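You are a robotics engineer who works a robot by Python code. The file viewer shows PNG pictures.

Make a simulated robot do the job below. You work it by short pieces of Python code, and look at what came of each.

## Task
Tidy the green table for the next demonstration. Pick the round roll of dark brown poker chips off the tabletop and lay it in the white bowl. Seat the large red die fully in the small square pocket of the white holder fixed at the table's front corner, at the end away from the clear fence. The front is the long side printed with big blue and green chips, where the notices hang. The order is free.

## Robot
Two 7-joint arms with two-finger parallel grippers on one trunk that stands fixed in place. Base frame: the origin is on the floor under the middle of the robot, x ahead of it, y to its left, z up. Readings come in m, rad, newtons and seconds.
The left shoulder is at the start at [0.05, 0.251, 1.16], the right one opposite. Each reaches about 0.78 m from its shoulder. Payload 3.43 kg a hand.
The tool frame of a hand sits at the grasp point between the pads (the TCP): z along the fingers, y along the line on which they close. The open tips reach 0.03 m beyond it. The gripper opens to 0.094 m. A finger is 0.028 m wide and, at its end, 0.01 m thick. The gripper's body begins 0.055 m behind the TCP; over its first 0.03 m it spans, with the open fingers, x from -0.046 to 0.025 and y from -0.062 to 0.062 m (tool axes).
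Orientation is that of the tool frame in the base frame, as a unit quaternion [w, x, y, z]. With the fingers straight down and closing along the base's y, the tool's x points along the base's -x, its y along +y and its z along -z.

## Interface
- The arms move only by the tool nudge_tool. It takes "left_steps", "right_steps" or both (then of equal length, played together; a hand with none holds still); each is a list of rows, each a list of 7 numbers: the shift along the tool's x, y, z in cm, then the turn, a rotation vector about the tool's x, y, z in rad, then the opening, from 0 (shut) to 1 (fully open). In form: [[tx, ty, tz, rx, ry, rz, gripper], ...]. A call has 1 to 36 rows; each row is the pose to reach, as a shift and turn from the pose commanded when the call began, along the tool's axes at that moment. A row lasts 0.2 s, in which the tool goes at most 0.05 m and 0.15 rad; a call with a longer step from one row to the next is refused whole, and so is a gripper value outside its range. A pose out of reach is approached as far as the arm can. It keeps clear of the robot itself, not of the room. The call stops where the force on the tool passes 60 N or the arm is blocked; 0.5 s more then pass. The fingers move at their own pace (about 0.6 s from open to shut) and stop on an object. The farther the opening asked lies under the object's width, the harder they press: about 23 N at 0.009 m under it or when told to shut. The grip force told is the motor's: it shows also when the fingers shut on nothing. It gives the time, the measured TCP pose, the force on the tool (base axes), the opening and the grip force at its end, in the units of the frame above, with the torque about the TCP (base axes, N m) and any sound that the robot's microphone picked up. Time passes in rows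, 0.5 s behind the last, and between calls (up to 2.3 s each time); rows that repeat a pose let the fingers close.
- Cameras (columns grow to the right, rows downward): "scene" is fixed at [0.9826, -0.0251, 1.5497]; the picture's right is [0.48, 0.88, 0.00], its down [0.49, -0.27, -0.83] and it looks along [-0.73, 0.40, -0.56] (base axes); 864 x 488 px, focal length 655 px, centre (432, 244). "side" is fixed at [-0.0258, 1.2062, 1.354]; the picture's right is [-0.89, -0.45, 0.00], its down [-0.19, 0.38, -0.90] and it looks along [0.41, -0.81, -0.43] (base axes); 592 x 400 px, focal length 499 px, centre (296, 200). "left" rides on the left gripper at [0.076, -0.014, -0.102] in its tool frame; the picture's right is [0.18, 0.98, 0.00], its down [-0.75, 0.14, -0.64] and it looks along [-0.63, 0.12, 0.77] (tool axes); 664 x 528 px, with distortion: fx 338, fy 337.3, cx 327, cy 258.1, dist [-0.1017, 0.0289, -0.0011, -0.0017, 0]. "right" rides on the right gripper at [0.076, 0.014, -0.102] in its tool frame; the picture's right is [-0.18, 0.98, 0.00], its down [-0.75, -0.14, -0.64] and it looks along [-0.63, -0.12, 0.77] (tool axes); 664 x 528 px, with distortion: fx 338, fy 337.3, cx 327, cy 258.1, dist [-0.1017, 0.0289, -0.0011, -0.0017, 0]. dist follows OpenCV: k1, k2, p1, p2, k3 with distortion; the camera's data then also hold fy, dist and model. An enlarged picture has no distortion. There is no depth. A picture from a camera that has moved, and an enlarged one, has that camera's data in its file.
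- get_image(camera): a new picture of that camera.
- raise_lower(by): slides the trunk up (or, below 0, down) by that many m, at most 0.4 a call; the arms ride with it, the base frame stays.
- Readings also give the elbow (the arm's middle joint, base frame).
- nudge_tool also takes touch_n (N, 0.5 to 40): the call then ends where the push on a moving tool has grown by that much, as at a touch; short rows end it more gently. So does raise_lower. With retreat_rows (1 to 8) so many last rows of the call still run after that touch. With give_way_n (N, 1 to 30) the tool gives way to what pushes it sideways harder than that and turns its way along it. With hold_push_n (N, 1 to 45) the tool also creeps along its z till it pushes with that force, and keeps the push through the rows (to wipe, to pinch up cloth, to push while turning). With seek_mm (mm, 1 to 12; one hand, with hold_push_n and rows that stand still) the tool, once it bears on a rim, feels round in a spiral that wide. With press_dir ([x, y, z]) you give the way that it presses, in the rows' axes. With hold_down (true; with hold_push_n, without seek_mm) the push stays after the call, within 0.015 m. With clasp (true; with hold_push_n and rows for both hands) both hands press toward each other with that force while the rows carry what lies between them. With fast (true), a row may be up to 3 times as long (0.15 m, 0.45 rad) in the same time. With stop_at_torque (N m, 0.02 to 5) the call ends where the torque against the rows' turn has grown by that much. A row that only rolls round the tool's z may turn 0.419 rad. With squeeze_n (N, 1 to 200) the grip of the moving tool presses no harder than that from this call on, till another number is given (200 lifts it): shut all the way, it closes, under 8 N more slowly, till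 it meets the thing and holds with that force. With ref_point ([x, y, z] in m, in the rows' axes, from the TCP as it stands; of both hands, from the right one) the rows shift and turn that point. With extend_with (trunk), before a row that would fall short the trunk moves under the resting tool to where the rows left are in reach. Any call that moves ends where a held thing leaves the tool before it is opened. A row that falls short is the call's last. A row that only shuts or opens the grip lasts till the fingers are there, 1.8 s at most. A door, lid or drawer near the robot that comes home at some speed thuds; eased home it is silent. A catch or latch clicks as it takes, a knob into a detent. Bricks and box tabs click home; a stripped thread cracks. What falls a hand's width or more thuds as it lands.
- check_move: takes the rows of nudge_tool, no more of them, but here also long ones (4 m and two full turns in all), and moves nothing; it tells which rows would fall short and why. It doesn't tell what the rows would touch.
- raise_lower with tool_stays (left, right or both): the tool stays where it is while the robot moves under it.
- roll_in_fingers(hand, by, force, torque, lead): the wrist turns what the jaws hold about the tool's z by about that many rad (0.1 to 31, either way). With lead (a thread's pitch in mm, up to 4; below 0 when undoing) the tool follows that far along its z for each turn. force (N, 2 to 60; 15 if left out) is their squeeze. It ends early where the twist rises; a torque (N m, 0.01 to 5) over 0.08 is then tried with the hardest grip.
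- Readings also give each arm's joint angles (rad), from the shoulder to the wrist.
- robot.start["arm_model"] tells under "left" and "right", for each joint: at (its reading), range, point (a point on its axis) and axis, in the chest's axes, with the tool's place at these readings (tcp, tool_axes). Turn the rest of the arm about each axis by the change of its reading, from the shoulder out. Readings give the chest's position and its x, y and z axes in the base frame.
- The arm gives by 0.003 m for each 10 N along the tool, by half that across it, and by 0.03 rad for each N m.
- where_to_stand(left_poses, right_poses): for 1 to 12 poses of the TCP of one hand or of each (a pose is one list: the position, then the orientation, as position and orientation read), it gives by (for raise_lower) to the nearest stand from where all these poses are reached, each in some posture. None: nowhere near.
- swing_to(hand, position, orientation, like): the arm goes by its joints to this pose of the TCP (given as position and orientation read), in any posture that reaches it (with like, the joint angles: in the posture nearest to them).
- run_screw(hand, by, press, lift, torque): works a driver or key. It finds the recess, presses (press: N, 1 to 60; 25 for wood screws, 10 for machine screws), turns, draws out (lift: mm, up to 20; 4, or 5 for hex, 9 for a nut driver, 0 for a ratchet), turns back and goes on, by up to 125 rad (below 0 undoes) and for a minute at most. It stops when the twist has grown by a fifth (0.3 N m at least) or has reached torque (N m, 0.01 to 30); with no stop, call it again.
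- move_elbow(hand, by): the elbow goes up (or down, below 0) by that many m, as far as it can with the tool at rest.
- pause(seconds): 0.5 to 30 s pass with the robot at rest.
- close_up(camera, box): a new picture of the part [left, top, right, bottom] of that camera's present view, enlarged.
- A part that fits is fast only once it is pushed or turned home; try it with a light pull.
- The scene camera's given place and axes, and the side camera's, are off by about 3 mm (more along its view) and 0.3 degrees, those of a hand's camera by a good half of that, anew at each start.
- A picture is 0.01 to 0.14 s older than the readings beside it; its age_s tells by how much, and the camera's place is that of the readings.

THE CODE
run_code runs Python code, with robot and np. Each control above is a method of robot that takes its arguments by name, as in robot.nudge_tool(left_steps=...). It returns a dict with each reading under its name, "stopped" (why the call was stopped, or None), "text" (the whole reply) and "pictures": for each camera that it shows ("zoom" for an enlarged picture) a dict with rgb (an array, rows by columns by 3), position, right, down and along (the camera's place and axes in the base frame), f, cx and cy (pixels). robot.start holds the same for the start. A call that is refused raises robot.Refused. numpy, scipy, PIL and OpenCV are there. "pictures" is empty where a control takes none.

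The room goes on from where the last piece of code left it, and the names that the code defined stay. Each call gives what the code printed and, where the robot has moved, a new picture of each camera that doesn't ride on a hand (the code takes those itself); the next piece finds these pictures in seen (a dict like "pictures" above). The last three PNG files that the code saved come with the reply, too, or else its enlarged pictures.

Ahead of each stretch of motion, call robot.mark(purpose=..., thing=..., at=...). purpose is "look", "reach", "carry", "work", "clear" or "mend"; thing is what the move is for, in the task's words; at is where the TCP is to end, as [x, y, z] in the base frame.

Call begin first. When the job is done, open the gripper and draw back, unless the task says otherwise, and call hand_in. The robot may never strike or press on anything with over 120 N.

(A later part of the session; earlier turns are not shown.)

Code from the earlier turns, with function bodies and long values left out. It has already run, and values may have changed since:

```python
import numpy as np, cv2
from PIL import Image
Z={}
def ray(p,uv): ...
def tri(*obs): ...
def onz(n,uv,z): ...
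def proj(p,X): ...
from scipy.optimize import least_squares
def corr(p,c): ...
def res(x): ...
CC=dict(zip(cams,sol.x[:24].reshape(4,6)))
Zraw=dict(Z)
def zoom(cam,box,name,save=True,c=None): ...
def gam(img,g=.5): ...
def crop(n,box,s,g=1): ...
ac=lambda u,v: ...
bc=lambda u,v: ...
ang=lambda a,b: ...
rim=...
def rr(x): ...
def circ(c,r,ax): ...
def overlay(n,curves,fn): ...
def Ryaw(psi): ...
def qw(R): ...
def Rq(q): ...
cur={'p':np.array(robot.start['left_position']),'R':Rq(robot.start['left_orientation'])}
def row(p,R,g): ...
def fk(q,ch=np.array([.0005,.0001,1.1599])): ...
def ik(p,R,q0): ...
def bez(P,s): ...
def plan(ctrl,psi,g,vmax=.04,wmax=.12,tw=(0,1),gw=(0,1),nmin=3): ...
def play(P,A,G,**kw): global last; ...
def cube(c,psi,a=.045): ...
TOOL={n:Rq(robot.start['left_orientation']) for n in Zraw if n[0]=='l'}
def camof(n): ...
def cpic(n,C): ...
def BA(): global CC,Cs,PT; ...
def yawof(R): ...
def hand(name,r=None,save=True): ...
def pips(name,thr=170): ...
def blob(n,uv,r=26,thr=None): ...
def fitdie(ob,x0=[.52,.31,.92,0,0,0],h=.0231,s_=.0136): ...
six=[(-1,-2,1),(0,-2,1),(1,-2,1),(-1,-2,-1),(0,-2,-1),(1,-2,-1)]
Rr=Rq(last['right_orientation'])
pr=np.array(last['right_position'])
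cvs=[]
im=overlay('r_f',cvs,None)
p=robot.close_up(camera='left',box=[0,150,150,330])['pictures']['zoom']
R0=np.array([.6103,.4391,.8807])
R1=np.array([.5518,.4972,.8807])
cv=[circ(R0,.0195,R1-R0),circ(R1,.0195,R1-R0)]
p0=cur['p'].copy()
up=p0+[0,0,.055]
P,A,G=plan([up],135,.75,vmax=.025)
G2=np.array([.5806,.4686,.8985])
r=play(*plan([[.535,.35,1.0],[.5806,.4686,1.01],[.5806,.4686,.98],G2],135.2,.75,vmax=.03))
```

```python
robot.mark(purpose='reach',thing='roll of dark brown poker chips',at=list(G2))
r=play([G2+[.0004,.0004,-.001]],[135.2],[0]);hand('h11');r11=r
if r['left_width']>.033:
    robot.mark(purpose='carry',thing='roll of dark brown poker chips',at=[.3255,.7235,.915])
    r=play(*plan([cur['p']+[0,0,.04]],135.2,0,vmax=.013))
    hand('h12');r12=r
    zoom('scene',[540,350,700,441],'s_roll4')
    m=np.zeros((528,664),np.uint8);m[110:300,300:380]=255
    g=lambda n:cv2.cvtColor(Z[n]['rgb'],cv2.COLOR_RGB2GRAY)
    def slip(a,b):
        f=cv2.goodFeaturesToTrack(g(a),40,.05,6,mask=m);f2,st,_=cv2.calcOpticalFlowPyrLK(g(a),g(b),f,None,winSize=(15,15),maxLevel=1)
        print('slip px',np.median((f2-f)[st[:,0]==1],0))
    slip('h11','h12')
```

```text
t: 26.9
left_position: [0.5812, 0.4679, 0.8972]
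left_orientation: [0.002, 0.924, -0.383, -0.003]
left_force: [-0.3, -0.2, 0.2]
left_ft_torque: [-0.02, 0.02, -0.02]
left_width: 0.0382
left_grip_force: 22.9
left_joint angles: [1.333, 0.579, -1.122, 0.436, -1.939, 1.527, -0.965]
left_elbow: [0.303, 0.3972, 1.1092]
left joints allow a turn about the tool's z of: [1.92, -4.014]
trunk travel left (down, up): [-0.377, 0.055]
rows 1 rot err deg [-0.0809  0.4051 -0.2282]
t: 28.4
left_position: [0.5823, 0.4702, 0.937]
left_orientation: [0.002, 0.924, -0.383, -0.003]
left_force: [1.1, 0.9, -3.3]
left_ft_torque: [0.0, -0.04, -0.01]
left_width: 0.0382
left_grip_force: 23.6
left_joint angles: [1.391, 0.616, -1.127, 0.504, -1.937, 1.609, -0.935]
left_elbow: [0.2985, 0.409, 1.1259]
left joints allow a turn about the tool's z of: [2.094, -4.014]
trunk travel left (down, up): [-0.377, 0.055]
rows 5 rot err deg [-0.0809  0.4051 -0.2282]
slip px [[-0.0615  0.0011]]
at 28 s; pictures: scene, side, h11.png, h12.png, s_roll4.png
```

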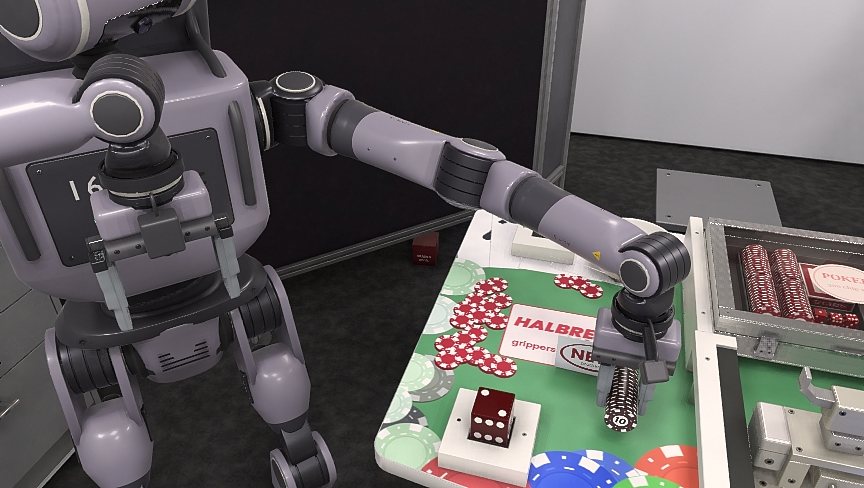

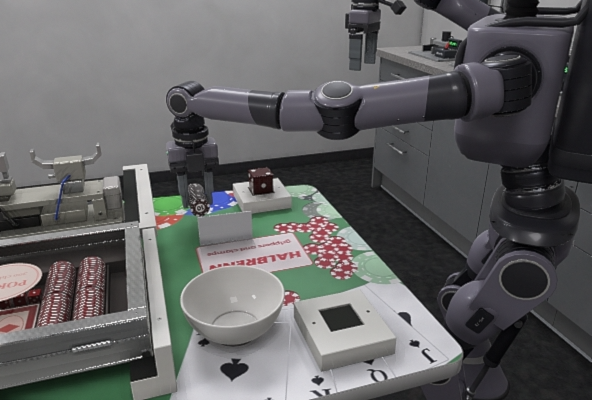

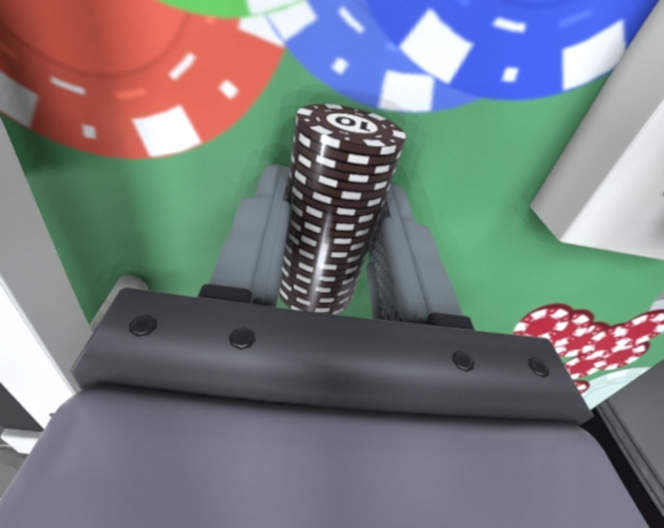

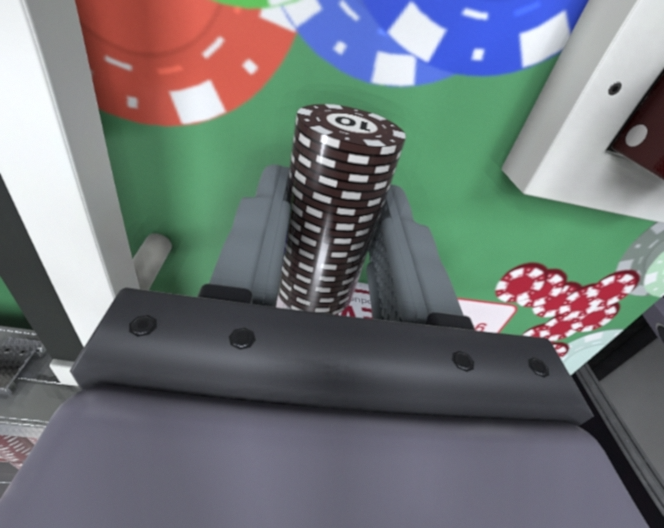

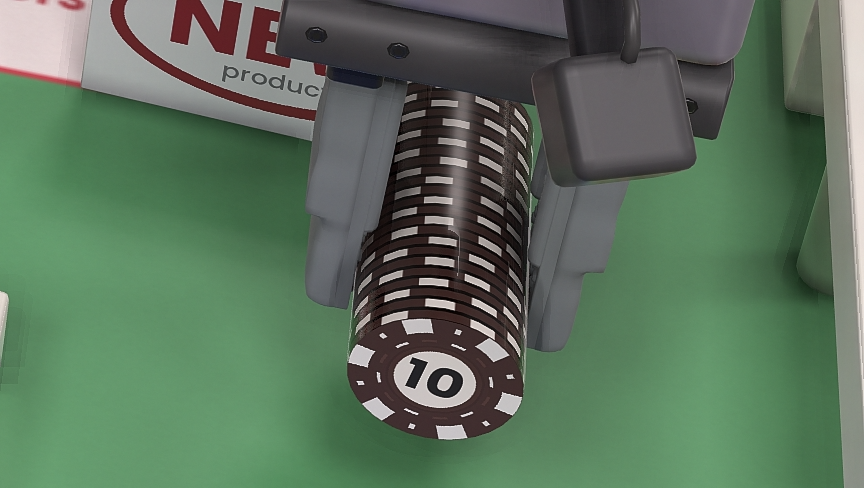

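```python
rim['l_rear']=[(540,435),(480,472),(420,487)]
s=least_squares(rr,[.3,.73,.93,.07]);print('bowl',s.x,np.abs(s.fun).max());Bc=s.x
T2=np.array([Bc[0],Bc[1],.962])
P,A,G=plan([[.582,.469,1.03],[.56,.49,1.0],[.36,.69,1.0],[T2[0],T2[1],1.015],T2],135,0,vmax=.026)
print(P[::2])
print(robot.check_move(left_steps=[row(p,Ryaw(a),0) for p,a in zip(P,A)])['text'])
robot.mark(purpose='carry',thing='roll of dark brown poker chips',at=[T2[0],T2[1],.913])
r=play(P,A,G);r13=r
hand('h13');slip('h11','h13')
zoom('scene',[550,180,720,296],'s_b2')
zoom('side',[165,235,305,346],'d_b2')
```

```text
bowl [0.3259 0.7243 0.9293 0.0741] 0.004515039401607163
[[0.581  0.469  0.9416]
 [0.5801 0.4701 0.9613]
 [0.567  0.4834 0.9898]
 [0.5334 0.5169 1.0013]
 [0.4971 0.5531 1.0038]
 [0.4608 0.5894 1.0039]
 [0.4245 0.6256 1.003 ]
 [0.3883 0.6619 1.001 ]
 [0.3538 0.6963 0.996 ]
 [0.3311 0.7191 0.9835]
 [0.326  0.7242 0.9659]]
every row is in reach
t: 33.2
left_position: [0.3267, 0.725, 0.9628]
left_orientation: [0.002, 0.924, -0.383, -0.003]
left_force: [0.0, -0.7, -3.2]
left_ft_torque: [0.04, 0.02, -0.01]
left_width: 0.0382
left_grip_force: 23.0
left_joint angles: [1.152, 1.447, -1.086, 0.85, -1.658, 1.595, -1.395]
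left_elbow: [0.1033, 0.5435, 1.1486]
left joints allow a turn about the tool's z of: [1.571, -4.363]
trunk travel left (down, up): [-0.377, 0.055]
rows 22 rot err deg [-0.0802  0.4052 -0.0282]
slip px [[-0.0326 -0.0377]]
at 33 s; pictures: scene, side, h13.png, s_b2.png, d_b2.png
```

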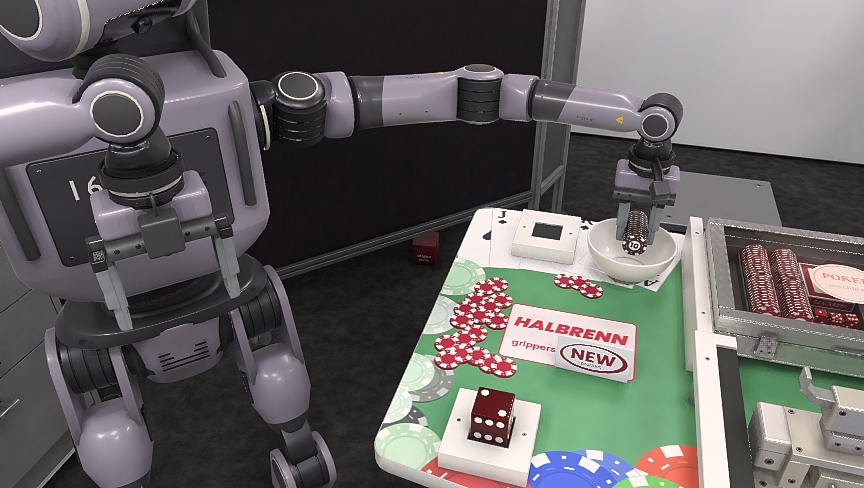

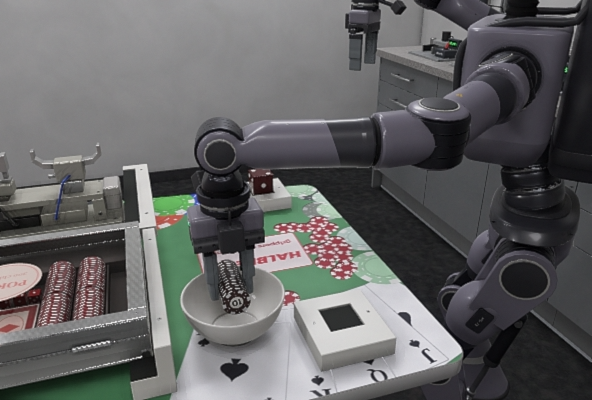

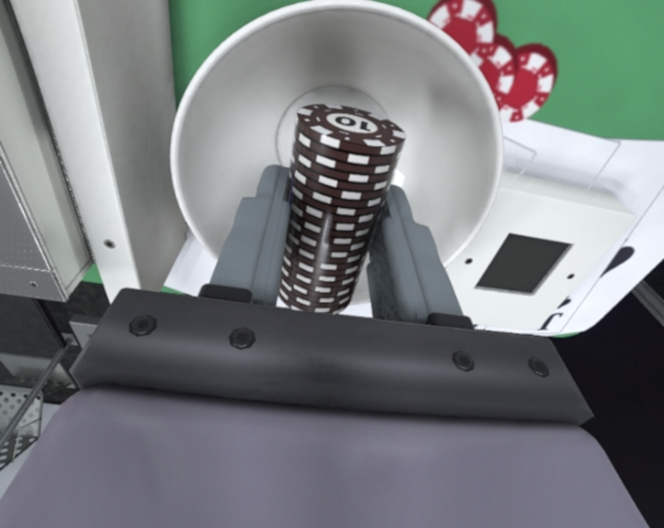

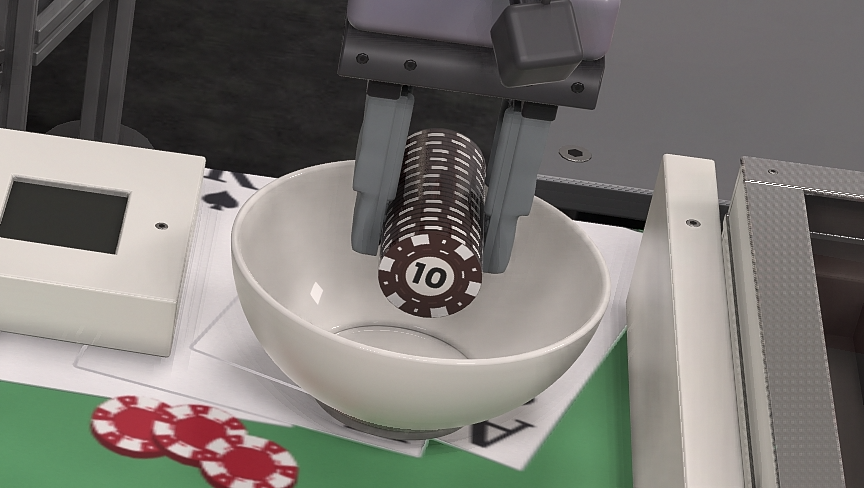

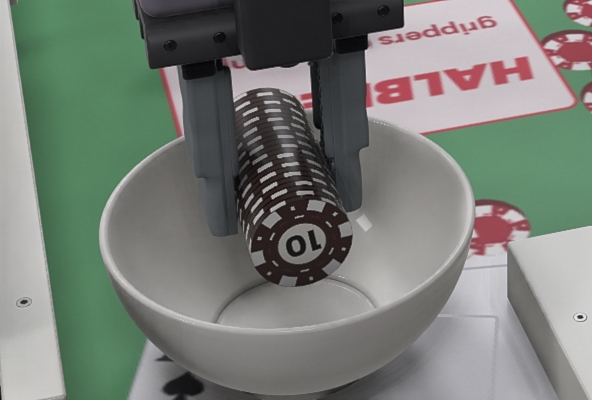

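```python
zr=r13['left_position'][2]-.016
f=onz('s_b2',(429,275),zr);b=onz('d_b2',(302,243),zr);mid=(f+b)/2;print(f,b,mid,np.linalg.norm(f-b))
rim['h13']=[(174,160),(190,88),(250,25),(335,2),(420,18),(480,80),(499,150),(480,222),(195,230)]
rim.pop('l_rear')
s=least_squares(rr,[.3,.73,.93,.07]);print('bowl',s.x,np.abs(s.fun).max());Bc=s.x
d=np.r_[np.clip(Bc[:2]-mid[:2],-.004,.004),0];print(d)
p0=cur['p'].copy()
zs=list(np.arange(.005,.0401,.005))+list(np.arange(.043,.0581,.0025))
P=[p0+d*min(1,z/.02)+[0,0,-z] for z in zs]
robot.mark(purpose='carry',thing='roll of dark brown poker chips',at=[P[-1][0],P[-1][1],.913])
r=play(P,[135]*len(P),[0]*len(P),touch_n=3.5);r14=r
hand('h14');slip('h11','h14')
zoom('scene',[550,190,720,296],'s_b3')
zoom('side',[165,235,305,346],'d_b3')
```

```text
[0.3568 0.6958 0.9468] [0.2948 0.7586 0.9468] [0.3258 0.7272 0.9468] 0.08832076420372424
bowl [0.3258 0.7238 0.9288 0.0737] 0.002389320881236473
[-0.     -0.0034  0.    ]
t: 36.3
left_position: [0.3272, 0.7222, 0.9138]
left_orientation: [0.002, 0.924, -0.383, -0.003]
left_force: [-0.3, 0.2, -1.5]
left_ft_torque: [0.02, 0.02, -0.01]
left_width: 0.0382
left_grip_force: 22.4
left_joint angles: [1.026, 1.433, -1.129, 0.845, -1.562, 1.456, -1.391]
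left_elbow: [0.1037, 0.5428, 1.1417]
left joints allow a turn about the tool's z of: [1.571, -4.363]
trunk travel left (down, up): [-0.378, 0.054]
stopped in row 13 (left hand): the force on the tool changed by as much as was asked; the commanded pose now lies on the row's line, as far along as the tool got
rows 15 rot err deg [-0.0802  0.4052 -0.0282]
slip px [[-0.0375 -0.0493]]
at 36 s; pictures: scene, side, h14.png, s_b3.png, d_b3.png
```

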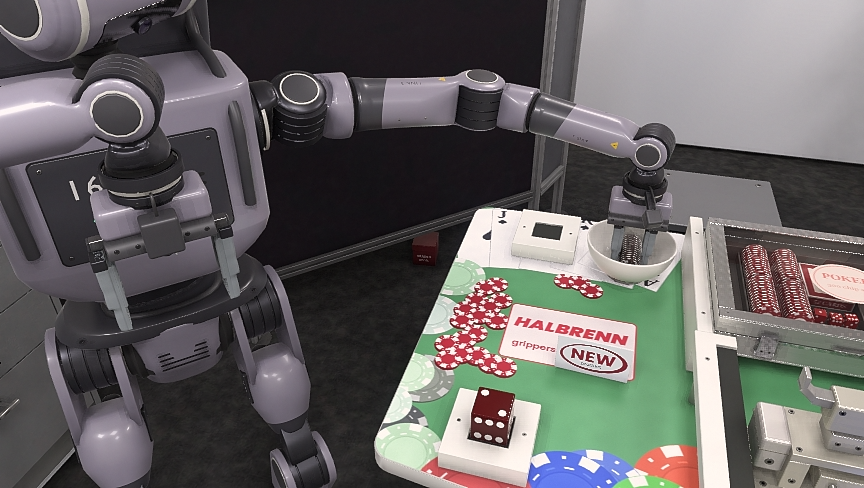

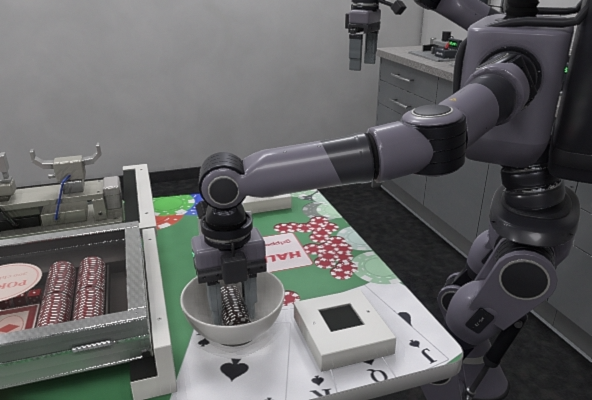

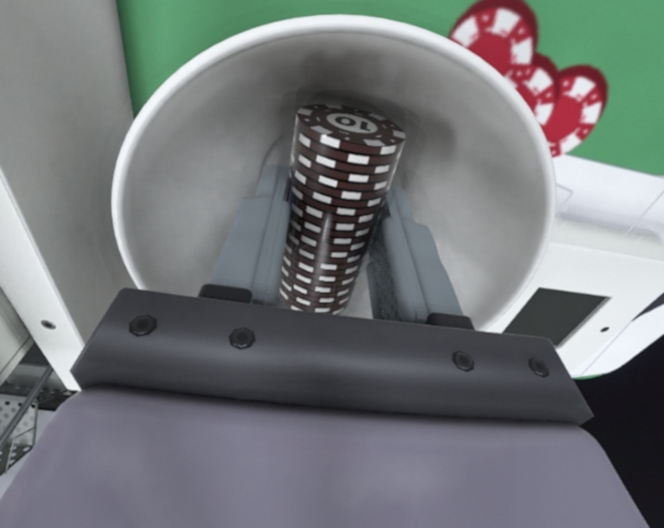

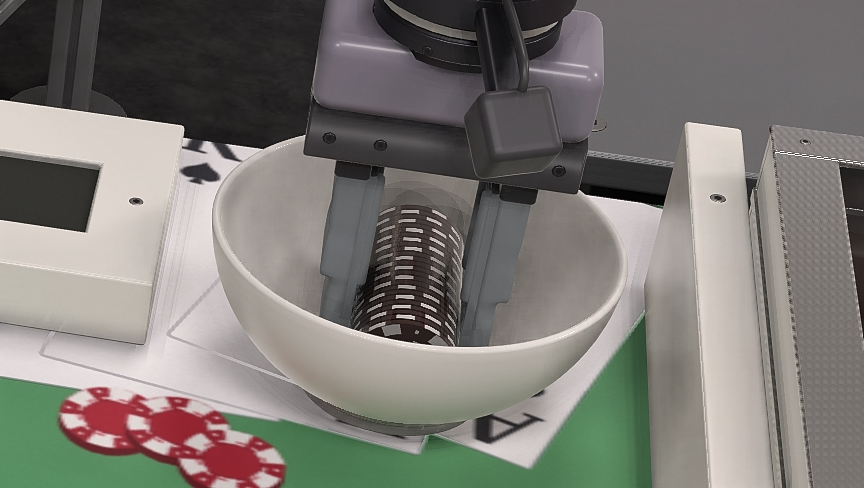

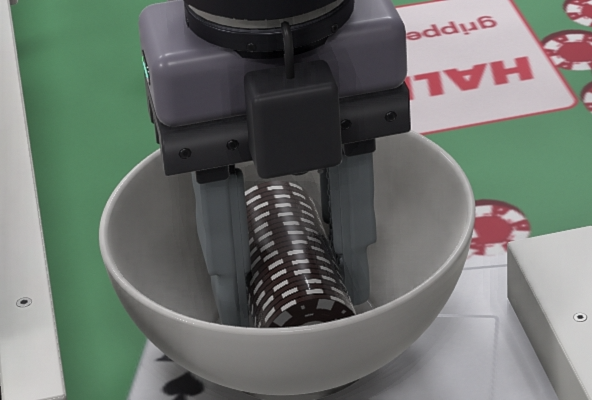

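```python
p0=cur['p'].copy();E=np.array([.29,.63,1.07])
robot.mark(purpose='clear',thing='roll of dark brown poker chips',at=list(E))
cur['g']=.58
P,A,G=plan([p0+[0,0,.09],p0+[0,0,.15],E],135,1,vmax=.03,gw=(.4,.8))
r=play(np.vstack([p0,P]),np.r_[135,A],np.r_[.58,G])
hand('h15')
zoom('side',[165,245,305,356],'d_b4')
zoom('scene',[360,180,864,488],'s_end')
zoom('scene',[420,385,564,466],'s_in4',False);zoom('side',[215,150,314,217],'d_in4',False)
xe=fitdie([('s_in4',(494,170),(1,-1,2)),('s_in4',(391,46),(-1,1,2)),('d_in4',(229,123),(1,-1,2)),('d_in4',(317,140),(-1,1,2)),('d_in4',(290,212),(0,2,0))]+[('s_in4',u,p) for u,p in zip([(350,211),(416,226),(482,240),(345,301),(410,316),(475,330)],six)])
```

```text
t: 39.4
left_position: [0.2884, 0.628, 1.07]
left_orientation: [0.0, 0.923, -0.385, -0.002]
left_force: [0.0, 0.1, -0.2]
left_ft_torque: [0.01, 0.04, 0.04]
left_width: 0.0938
left_grip_force: 0.1
left_joint angles: [1.246, 1.731, -0.983, 1.487, -1.545, 1.845, -1.014]
left_elbow: [0.0222, 0.5482, 1.1849]
left joints allow a turn about the tool's z of: [1.92, -4.014]
trunk travel left (down, up): [-0.378, 0.054]
rows 11 rot err deg [ 0.0877  0.2117 -0.2838]
[0.5213 0.314  0.9114] [ 0.0604 -0.0078 -0.1192] [0.0235 0.0136] 0.9892536545299322
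at 39 s; pictures: scene, side, h15.png, d_b4.png, s_end.png
```

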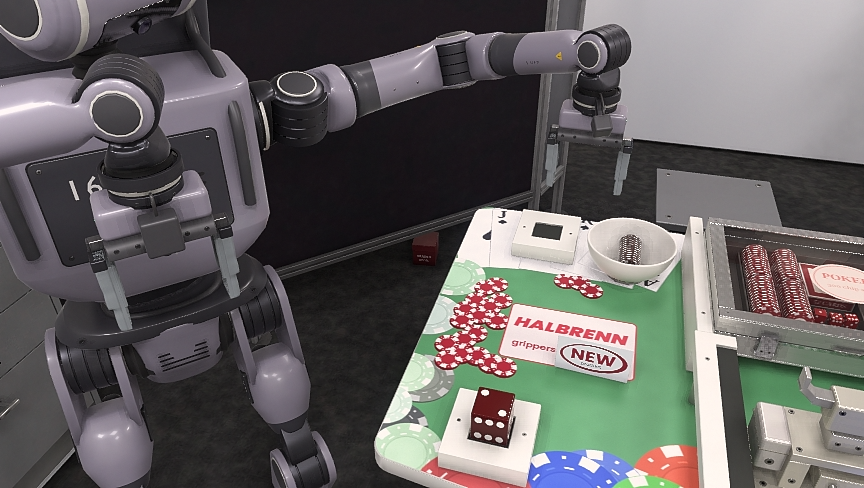

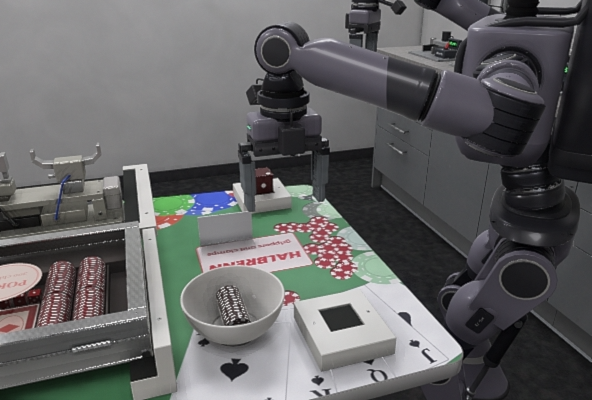

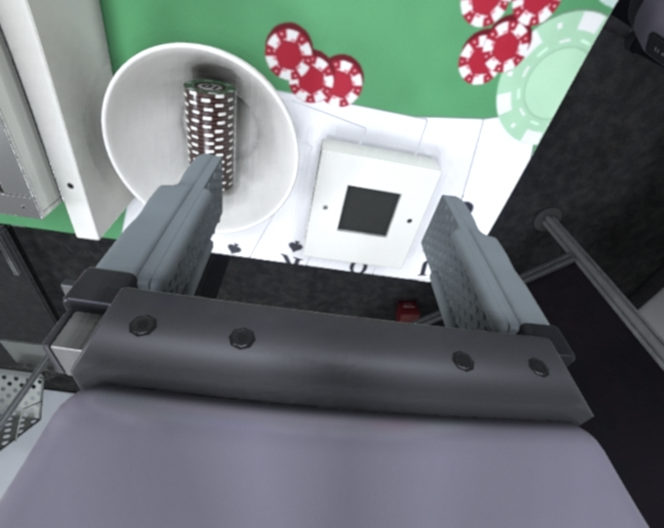

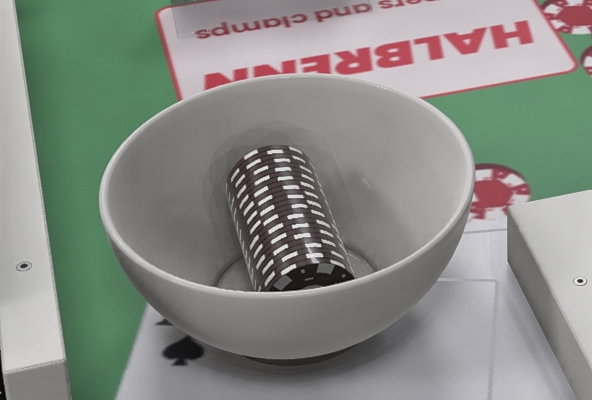

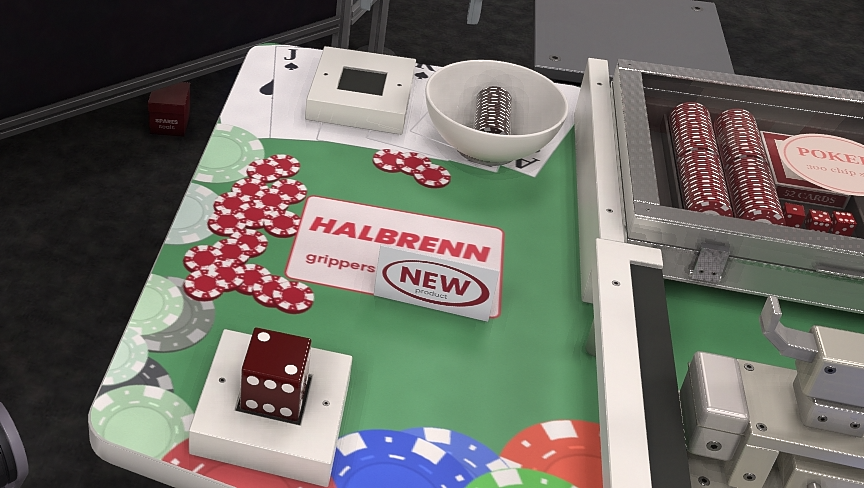

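Request:
hand_in()

```text
Handed in.
```

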